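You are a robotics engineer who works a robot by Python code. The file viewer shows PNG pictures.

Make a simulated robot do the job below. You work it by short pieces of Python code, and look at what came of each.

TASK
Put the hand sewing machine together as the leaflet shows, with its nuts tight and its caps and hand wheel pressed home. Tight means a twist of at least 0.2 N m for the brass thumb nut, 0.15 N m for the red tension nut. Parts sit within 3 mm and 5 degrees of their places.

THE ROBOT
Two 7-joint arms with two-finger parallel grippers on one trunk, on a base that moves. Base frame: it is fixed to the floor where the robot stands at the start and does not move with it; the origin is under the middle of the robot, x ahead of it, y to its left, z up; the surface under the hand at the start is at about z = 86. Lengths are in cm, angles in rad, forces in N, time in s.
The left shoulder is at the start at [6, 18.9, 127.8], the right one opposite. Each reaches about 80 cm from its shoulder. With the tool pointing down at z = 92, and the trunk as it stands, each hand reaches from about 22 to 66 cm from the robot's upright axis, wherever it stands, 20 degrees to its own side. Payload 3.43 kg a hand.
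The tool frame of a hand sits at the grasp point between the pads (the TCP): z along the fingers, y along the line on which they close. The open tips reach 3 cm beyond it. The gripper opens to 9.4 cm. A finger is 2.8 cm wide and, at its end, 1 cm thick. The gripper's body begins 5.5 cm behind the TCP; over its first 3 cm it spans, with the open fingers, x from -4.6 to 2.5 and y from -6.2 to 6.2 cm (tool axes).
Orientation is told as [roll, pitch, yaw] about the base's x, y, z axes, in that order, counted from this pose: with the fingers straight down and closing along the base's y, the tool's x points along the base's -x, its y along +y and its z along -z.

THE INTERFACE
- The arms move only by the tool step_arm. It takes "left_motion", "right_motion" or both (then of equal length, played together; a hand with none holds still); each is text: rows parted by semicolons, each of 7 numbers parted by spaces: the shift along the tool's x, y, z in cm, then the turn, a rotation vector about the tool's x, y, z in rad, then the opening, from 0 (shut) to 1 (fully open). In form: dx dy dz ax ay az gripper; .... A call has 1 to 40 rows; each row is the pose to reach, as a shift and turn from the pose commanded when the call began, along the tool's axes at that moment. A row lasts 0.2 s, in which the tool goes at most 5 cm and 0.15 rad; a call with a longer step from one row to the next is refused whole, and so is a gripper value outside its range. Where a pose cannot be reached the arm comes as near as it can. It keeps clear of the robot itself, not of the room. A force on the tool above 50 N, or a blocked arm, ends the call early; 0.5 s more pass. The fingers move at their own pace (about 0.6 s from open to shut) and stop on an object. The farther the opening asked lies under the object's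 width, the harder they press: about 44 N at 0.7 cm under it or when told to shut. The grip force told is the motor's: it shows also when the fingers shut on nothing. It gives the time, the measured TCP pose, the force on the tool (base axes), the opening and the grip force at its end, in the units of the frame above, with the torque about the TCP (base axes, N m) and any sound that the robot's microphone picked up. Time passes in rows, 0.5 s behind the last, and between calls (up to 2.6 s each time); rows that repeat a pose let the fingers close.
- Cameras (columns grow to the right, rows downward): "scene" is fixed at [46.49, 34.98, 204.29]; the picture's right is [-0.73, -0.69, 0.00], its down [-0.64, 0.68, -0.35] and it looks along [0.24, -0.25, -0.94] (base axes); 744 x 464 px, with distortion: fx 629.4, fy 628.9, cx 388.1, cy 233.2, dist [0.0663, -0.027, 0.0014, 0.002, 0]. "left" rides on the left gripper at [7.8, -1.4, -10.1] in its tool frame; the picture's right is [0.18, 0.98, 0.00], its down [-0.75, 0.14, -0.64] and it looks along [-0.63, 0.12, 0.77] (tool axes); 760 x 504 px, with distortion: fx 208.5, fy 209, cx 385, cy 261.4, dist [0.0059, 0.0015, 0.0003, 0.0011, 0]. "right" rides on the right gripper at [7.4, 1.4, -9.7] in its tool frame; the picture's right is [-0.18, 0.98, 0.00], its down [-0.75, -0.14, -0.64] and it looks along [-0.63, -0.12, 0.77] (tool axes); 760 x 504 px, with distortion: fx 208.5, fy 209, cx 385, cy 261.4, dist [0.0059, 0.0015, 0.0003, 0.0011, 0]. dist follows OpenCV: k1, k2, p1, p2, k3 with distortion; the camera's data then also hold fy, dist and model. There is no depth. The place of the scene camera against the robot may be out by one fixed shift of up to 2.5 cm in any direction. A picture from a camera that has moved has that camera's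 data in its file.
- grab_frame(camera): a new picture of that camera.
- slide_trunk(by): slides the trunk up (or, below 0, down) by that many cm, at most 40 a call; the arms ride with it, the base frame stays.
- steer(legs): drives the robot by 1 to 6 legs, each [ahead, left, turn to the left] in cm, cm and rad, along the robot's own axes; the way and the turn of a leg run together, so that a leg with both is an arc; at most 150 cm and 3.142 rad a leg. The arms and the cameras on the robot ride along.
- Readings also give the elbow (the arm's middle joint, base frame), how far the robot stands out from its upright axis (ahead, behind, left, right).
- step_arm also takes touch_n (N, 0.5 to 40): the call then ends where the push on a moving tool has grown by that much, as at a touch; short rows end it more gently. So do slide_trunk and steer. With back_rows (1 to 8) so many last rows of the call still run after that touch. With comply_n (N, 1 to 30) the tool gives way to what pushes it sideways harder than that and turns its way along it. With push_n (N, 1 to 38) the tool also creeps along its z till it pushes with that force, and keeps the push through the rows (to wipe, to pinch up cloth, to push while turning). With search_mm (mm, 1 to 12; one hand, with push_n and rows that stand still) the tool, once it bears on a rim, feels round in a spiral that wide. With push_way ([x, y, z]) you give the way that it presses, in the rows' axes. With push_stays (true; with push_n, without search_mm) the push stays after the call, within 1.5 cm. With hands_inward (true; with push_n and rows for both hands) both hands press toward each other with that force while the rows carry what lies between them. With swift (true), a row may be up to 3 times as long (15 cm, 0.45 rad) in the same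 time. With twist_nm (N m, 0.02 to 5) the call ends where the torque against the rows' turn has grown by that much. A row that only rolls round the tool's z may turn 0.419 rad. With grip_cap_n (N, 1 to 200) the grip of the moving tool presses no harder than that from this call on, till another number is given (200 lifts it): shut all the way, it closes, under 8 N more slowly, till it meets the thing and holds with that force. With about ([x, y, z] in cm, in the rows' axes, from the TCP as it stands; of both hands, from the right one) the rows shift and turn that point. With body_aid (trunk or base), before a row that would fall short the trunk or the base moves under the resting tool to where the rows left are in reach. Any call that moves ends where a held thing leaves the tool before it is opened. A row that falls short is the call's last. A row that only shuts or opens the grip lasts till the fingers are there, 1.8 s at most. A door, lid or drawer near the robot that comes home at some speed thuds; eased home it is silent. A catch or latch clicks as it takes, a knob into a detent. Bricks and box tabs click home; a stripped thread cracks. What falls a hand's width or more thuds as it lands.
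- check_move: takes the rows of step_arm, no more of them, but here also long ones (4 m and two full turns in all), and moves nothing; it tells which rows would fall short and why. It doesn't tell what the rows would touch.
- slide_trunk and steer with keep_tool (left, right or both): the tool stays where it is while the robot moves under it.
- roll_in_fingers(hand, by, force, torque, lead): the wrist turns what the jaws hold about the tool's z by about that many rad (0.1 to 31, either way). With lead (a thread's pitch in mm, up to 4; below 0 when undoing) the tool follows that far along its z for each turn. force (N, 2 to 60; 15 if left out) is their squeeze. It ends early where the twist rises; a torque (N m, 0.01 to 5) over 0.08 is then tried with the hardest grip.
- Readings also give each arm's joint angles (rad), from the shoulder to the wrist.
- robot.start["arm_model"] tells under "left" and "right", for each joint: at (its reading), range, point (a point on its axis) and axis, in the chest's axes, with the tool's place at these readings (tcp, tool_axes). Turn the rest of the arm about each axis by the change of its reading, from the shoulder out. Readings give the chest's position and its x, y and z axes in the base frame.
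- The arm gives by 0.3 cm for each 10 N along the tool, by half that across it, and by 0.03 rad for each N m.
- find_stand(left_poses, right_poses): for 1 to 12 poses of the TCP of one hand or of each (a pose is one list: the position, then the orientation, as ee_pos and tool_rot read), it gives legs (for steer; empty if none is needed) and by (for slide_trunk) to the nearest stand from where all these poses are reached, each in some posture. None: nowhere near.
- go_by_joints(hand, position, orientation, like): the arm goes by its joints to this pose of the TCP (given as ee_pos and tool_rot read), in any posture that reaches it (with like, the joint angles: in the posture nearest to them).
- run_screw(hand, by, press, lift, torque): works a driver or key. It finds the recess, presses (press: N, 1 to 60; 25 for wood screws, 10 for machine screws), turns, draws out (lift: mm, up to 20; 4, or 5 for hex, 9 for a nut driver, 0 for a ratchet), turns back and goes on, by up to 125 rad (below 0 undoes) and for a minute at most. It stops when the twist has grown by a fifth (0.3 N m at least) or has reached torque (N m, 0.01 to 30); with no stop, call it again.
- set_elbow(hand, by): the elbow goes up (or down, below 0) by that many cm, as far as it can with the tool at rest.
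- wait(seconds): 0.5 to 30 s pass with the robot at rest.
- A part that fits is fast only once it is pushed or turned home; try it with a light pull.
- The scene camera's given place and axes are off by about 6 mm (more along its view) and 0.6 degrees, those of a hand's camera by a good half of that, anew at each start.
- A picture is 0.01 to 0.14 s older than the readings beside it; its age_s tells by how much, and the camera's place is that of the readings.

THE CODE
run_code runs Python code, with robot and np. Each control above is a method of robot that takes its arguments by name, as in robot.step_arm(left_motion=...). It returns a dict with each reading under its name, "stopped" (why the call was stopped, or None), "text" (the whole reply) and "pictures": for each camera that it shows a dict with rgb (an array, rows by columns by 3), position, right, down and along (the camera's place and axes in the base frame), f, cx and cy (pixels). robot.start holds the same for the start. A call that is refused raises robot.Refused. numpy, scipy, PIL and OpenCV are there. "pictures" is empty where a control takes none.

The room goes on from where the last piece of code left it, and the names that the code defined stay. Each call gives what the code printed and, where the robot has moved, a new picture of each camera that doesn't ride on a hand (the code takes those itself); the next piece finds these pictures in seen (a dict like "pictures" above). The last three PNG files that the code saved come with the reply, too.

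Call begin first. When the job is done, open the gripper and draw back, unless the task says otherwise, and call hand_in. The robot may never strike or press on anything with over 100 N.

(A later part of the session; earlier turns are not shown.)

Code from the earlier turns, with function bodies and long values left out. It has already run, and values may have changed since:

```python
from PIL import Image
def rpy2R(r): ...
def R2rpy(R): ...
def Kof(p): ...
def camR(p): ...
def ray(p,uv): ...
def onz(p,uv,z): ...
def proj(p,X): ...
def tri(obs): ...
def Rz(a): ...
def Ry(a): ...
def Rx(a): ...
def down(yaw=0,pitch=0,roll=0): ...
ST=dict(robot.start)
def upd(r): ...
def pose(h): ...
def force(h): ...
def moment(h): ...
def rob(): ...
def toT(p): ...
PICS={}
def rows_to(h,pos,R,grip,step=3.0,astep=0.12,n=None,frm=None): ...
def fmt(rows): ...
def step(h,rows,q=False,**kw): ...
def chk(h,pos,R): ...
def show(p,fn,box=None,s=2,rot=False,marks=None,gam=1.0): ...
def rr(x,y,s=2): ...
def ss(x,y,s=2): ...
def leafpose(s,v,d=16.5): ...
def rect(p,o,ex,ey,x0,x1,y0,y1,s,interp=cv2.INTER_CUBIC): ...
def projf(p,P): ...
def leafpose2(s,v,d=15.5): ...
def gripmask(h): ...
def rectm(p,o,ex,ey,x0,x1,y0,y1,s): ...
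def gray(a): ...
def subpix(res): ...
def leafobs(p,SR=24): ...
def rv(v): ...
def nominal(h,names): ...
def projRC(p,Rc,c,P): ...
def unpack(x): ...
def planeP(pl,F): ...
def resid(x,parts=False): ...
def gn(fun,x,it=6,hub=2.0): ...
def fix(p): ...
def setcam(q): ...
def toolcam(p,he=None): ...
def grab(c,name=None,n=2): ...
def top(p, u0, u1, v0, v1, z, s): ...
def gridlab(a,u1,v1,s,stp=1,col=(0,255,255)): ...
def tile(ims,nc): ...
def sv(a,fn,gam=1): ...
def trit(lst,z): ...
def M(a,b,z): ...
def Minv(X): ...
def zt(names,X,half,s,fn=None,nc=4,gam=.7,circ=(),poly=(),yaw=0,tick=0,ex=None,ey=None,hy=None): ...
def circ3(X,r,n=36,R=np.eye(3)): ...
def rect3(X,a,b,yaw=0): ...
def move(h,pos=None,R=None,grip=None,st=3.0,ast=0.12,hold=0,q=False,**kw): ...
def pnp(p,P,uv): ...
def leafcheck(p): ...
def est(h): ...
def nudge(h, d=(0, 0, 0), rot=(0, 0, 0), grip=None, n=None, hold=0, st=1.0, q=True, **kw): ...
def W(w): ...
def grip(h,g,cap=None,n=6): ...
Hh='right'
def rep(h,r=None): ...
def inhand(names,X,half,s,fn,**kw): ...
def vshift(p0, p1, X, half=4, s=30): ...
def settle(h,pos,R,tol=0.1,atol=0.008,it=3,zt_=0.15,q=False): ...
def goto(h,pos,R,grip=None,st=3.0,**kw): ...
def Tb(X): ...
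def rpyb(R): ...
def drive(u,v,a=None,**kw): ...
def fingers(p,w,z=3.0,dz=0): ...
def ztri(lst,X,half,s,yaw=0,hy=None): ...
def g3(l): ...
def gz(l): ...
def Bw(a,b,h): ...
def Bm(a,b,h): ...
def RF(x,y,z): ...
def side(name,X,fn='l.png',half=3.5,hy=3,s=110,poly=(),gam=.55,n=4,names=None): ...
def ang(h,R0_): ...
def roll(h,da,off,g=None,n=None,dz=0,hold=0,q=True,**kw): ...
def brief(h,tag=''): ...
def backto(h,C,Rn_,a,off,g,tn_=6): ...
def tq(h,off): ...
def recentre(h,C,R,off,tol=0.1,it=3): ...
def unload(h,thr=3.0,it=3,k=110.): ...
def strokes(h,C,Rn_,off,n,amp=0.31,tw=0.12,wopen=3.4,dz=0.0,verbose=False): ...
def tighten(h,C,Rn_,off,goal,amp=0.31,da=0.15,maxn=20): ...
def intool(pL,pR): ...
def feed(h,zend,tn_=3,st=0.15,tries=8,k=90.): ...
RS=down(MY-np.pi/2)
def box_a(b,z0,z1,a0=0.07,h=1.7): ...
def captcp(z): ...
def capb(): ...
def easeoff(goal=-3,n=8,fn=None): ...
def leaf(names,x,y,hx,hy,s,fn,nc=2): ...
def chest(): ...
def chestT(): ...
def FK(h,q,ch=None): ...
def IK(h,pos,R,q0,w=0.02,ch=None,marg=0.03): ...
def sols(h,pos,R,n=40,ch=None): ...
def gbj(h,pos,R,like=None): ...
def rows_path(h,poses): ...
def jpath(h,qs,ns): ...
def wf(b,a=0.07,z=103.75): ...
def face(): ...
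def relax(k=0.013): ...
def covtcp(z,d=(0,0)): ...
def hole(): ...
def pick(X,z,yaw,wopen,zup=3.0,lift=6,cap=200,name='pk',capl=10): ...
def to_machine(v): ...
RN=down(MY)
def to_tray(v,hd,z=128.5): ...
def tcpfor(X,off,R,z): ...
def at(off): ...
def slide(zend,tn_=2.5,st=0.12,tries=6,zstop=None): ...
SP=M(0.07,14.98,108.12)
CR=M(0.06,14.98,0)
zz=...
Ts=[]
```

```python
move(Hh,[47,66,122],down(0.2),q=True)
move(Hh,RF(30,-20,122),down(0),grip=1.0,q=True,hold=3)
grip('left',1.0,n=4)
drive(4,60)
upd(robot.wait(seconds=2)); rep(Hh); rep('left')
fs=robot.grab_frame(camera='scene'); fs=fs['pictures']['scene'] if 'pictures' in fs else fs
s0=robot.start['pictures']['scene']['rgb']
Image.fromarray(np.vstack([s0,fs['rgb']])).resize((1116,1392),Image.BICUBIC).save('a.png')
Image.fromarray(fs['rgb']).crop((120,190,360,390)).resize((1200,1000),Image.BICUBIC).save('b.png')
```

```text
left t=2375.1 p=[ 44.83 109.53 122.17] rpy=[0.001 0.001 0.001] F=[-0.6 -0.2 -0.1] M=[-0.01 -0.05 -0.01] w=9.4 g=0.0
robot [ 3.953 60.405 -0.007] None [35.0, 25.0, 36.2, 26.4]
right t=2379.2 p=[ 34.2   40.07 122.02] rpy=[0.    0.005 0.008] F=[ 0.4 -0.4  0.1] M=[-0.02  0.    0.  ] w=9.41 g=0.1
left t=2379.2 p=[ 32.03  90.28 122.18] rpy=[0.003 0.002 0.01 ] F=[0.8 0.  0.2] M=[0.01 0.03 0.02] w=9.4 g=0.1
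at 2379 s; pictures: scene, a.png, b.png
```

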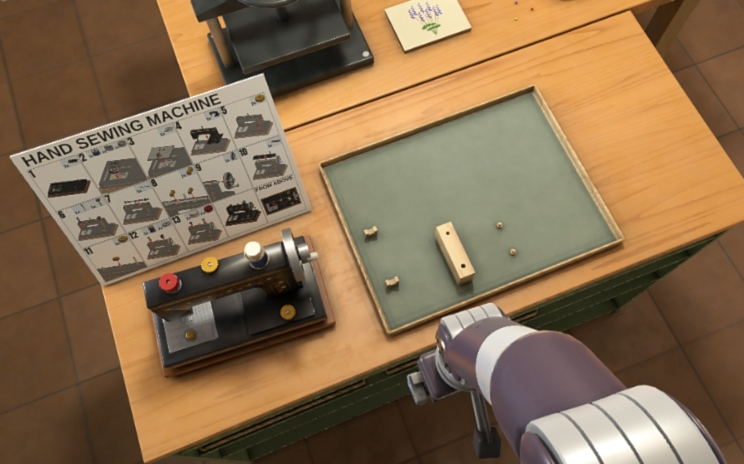

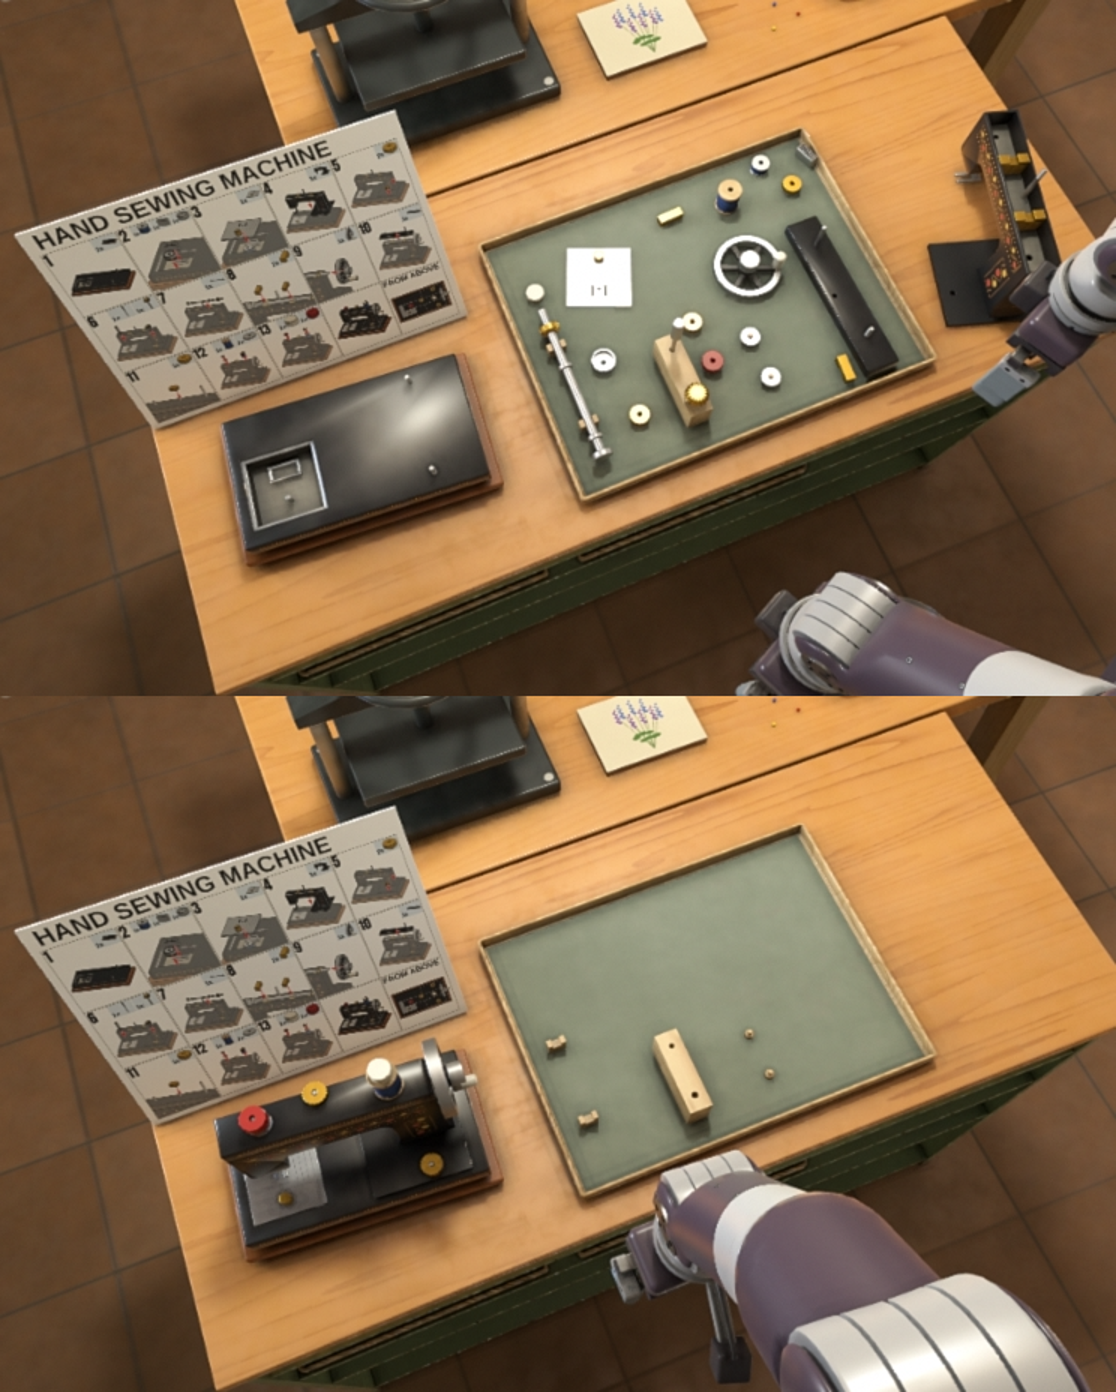

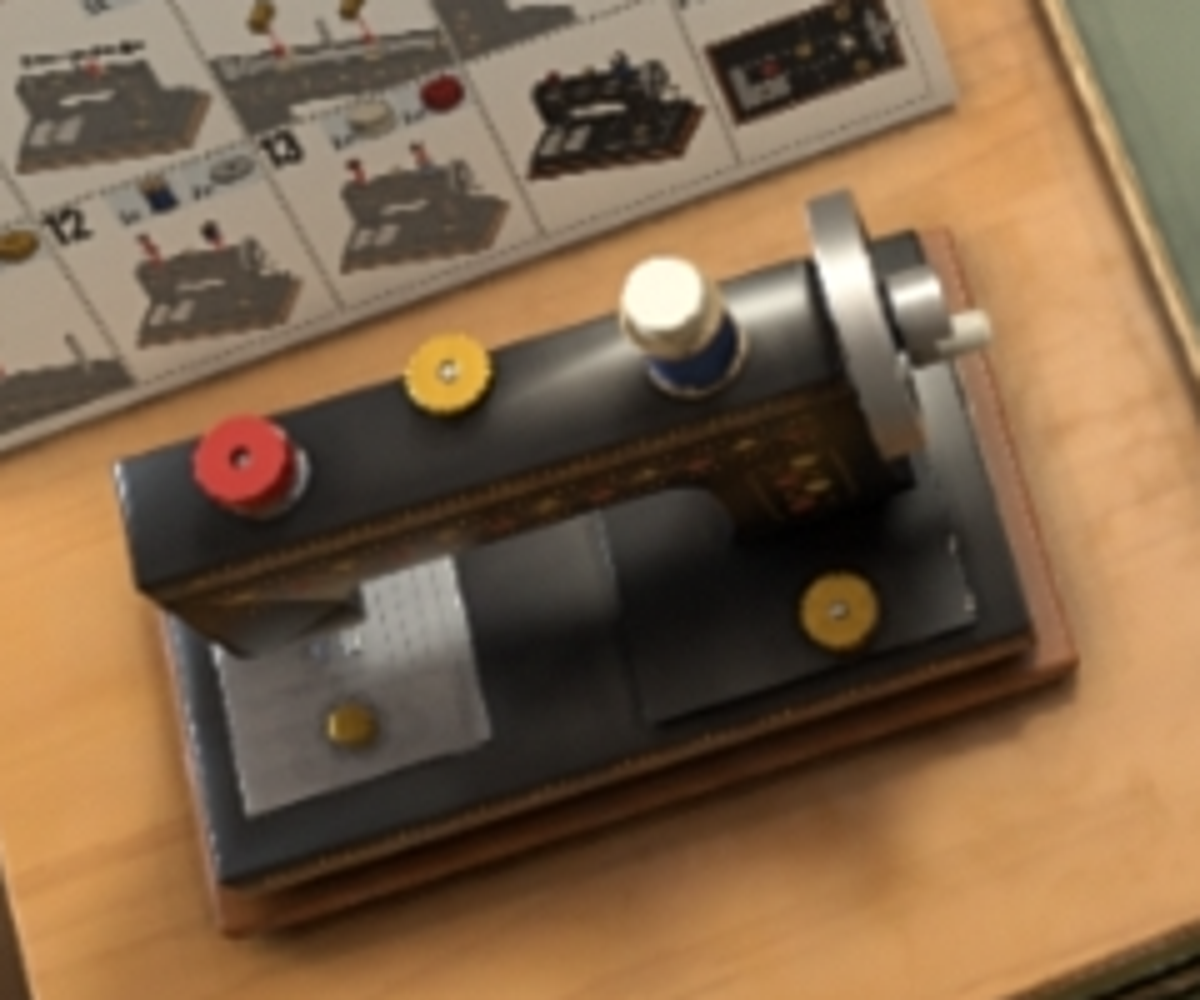

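Request:
hand_in()

```text
Handed in.
```

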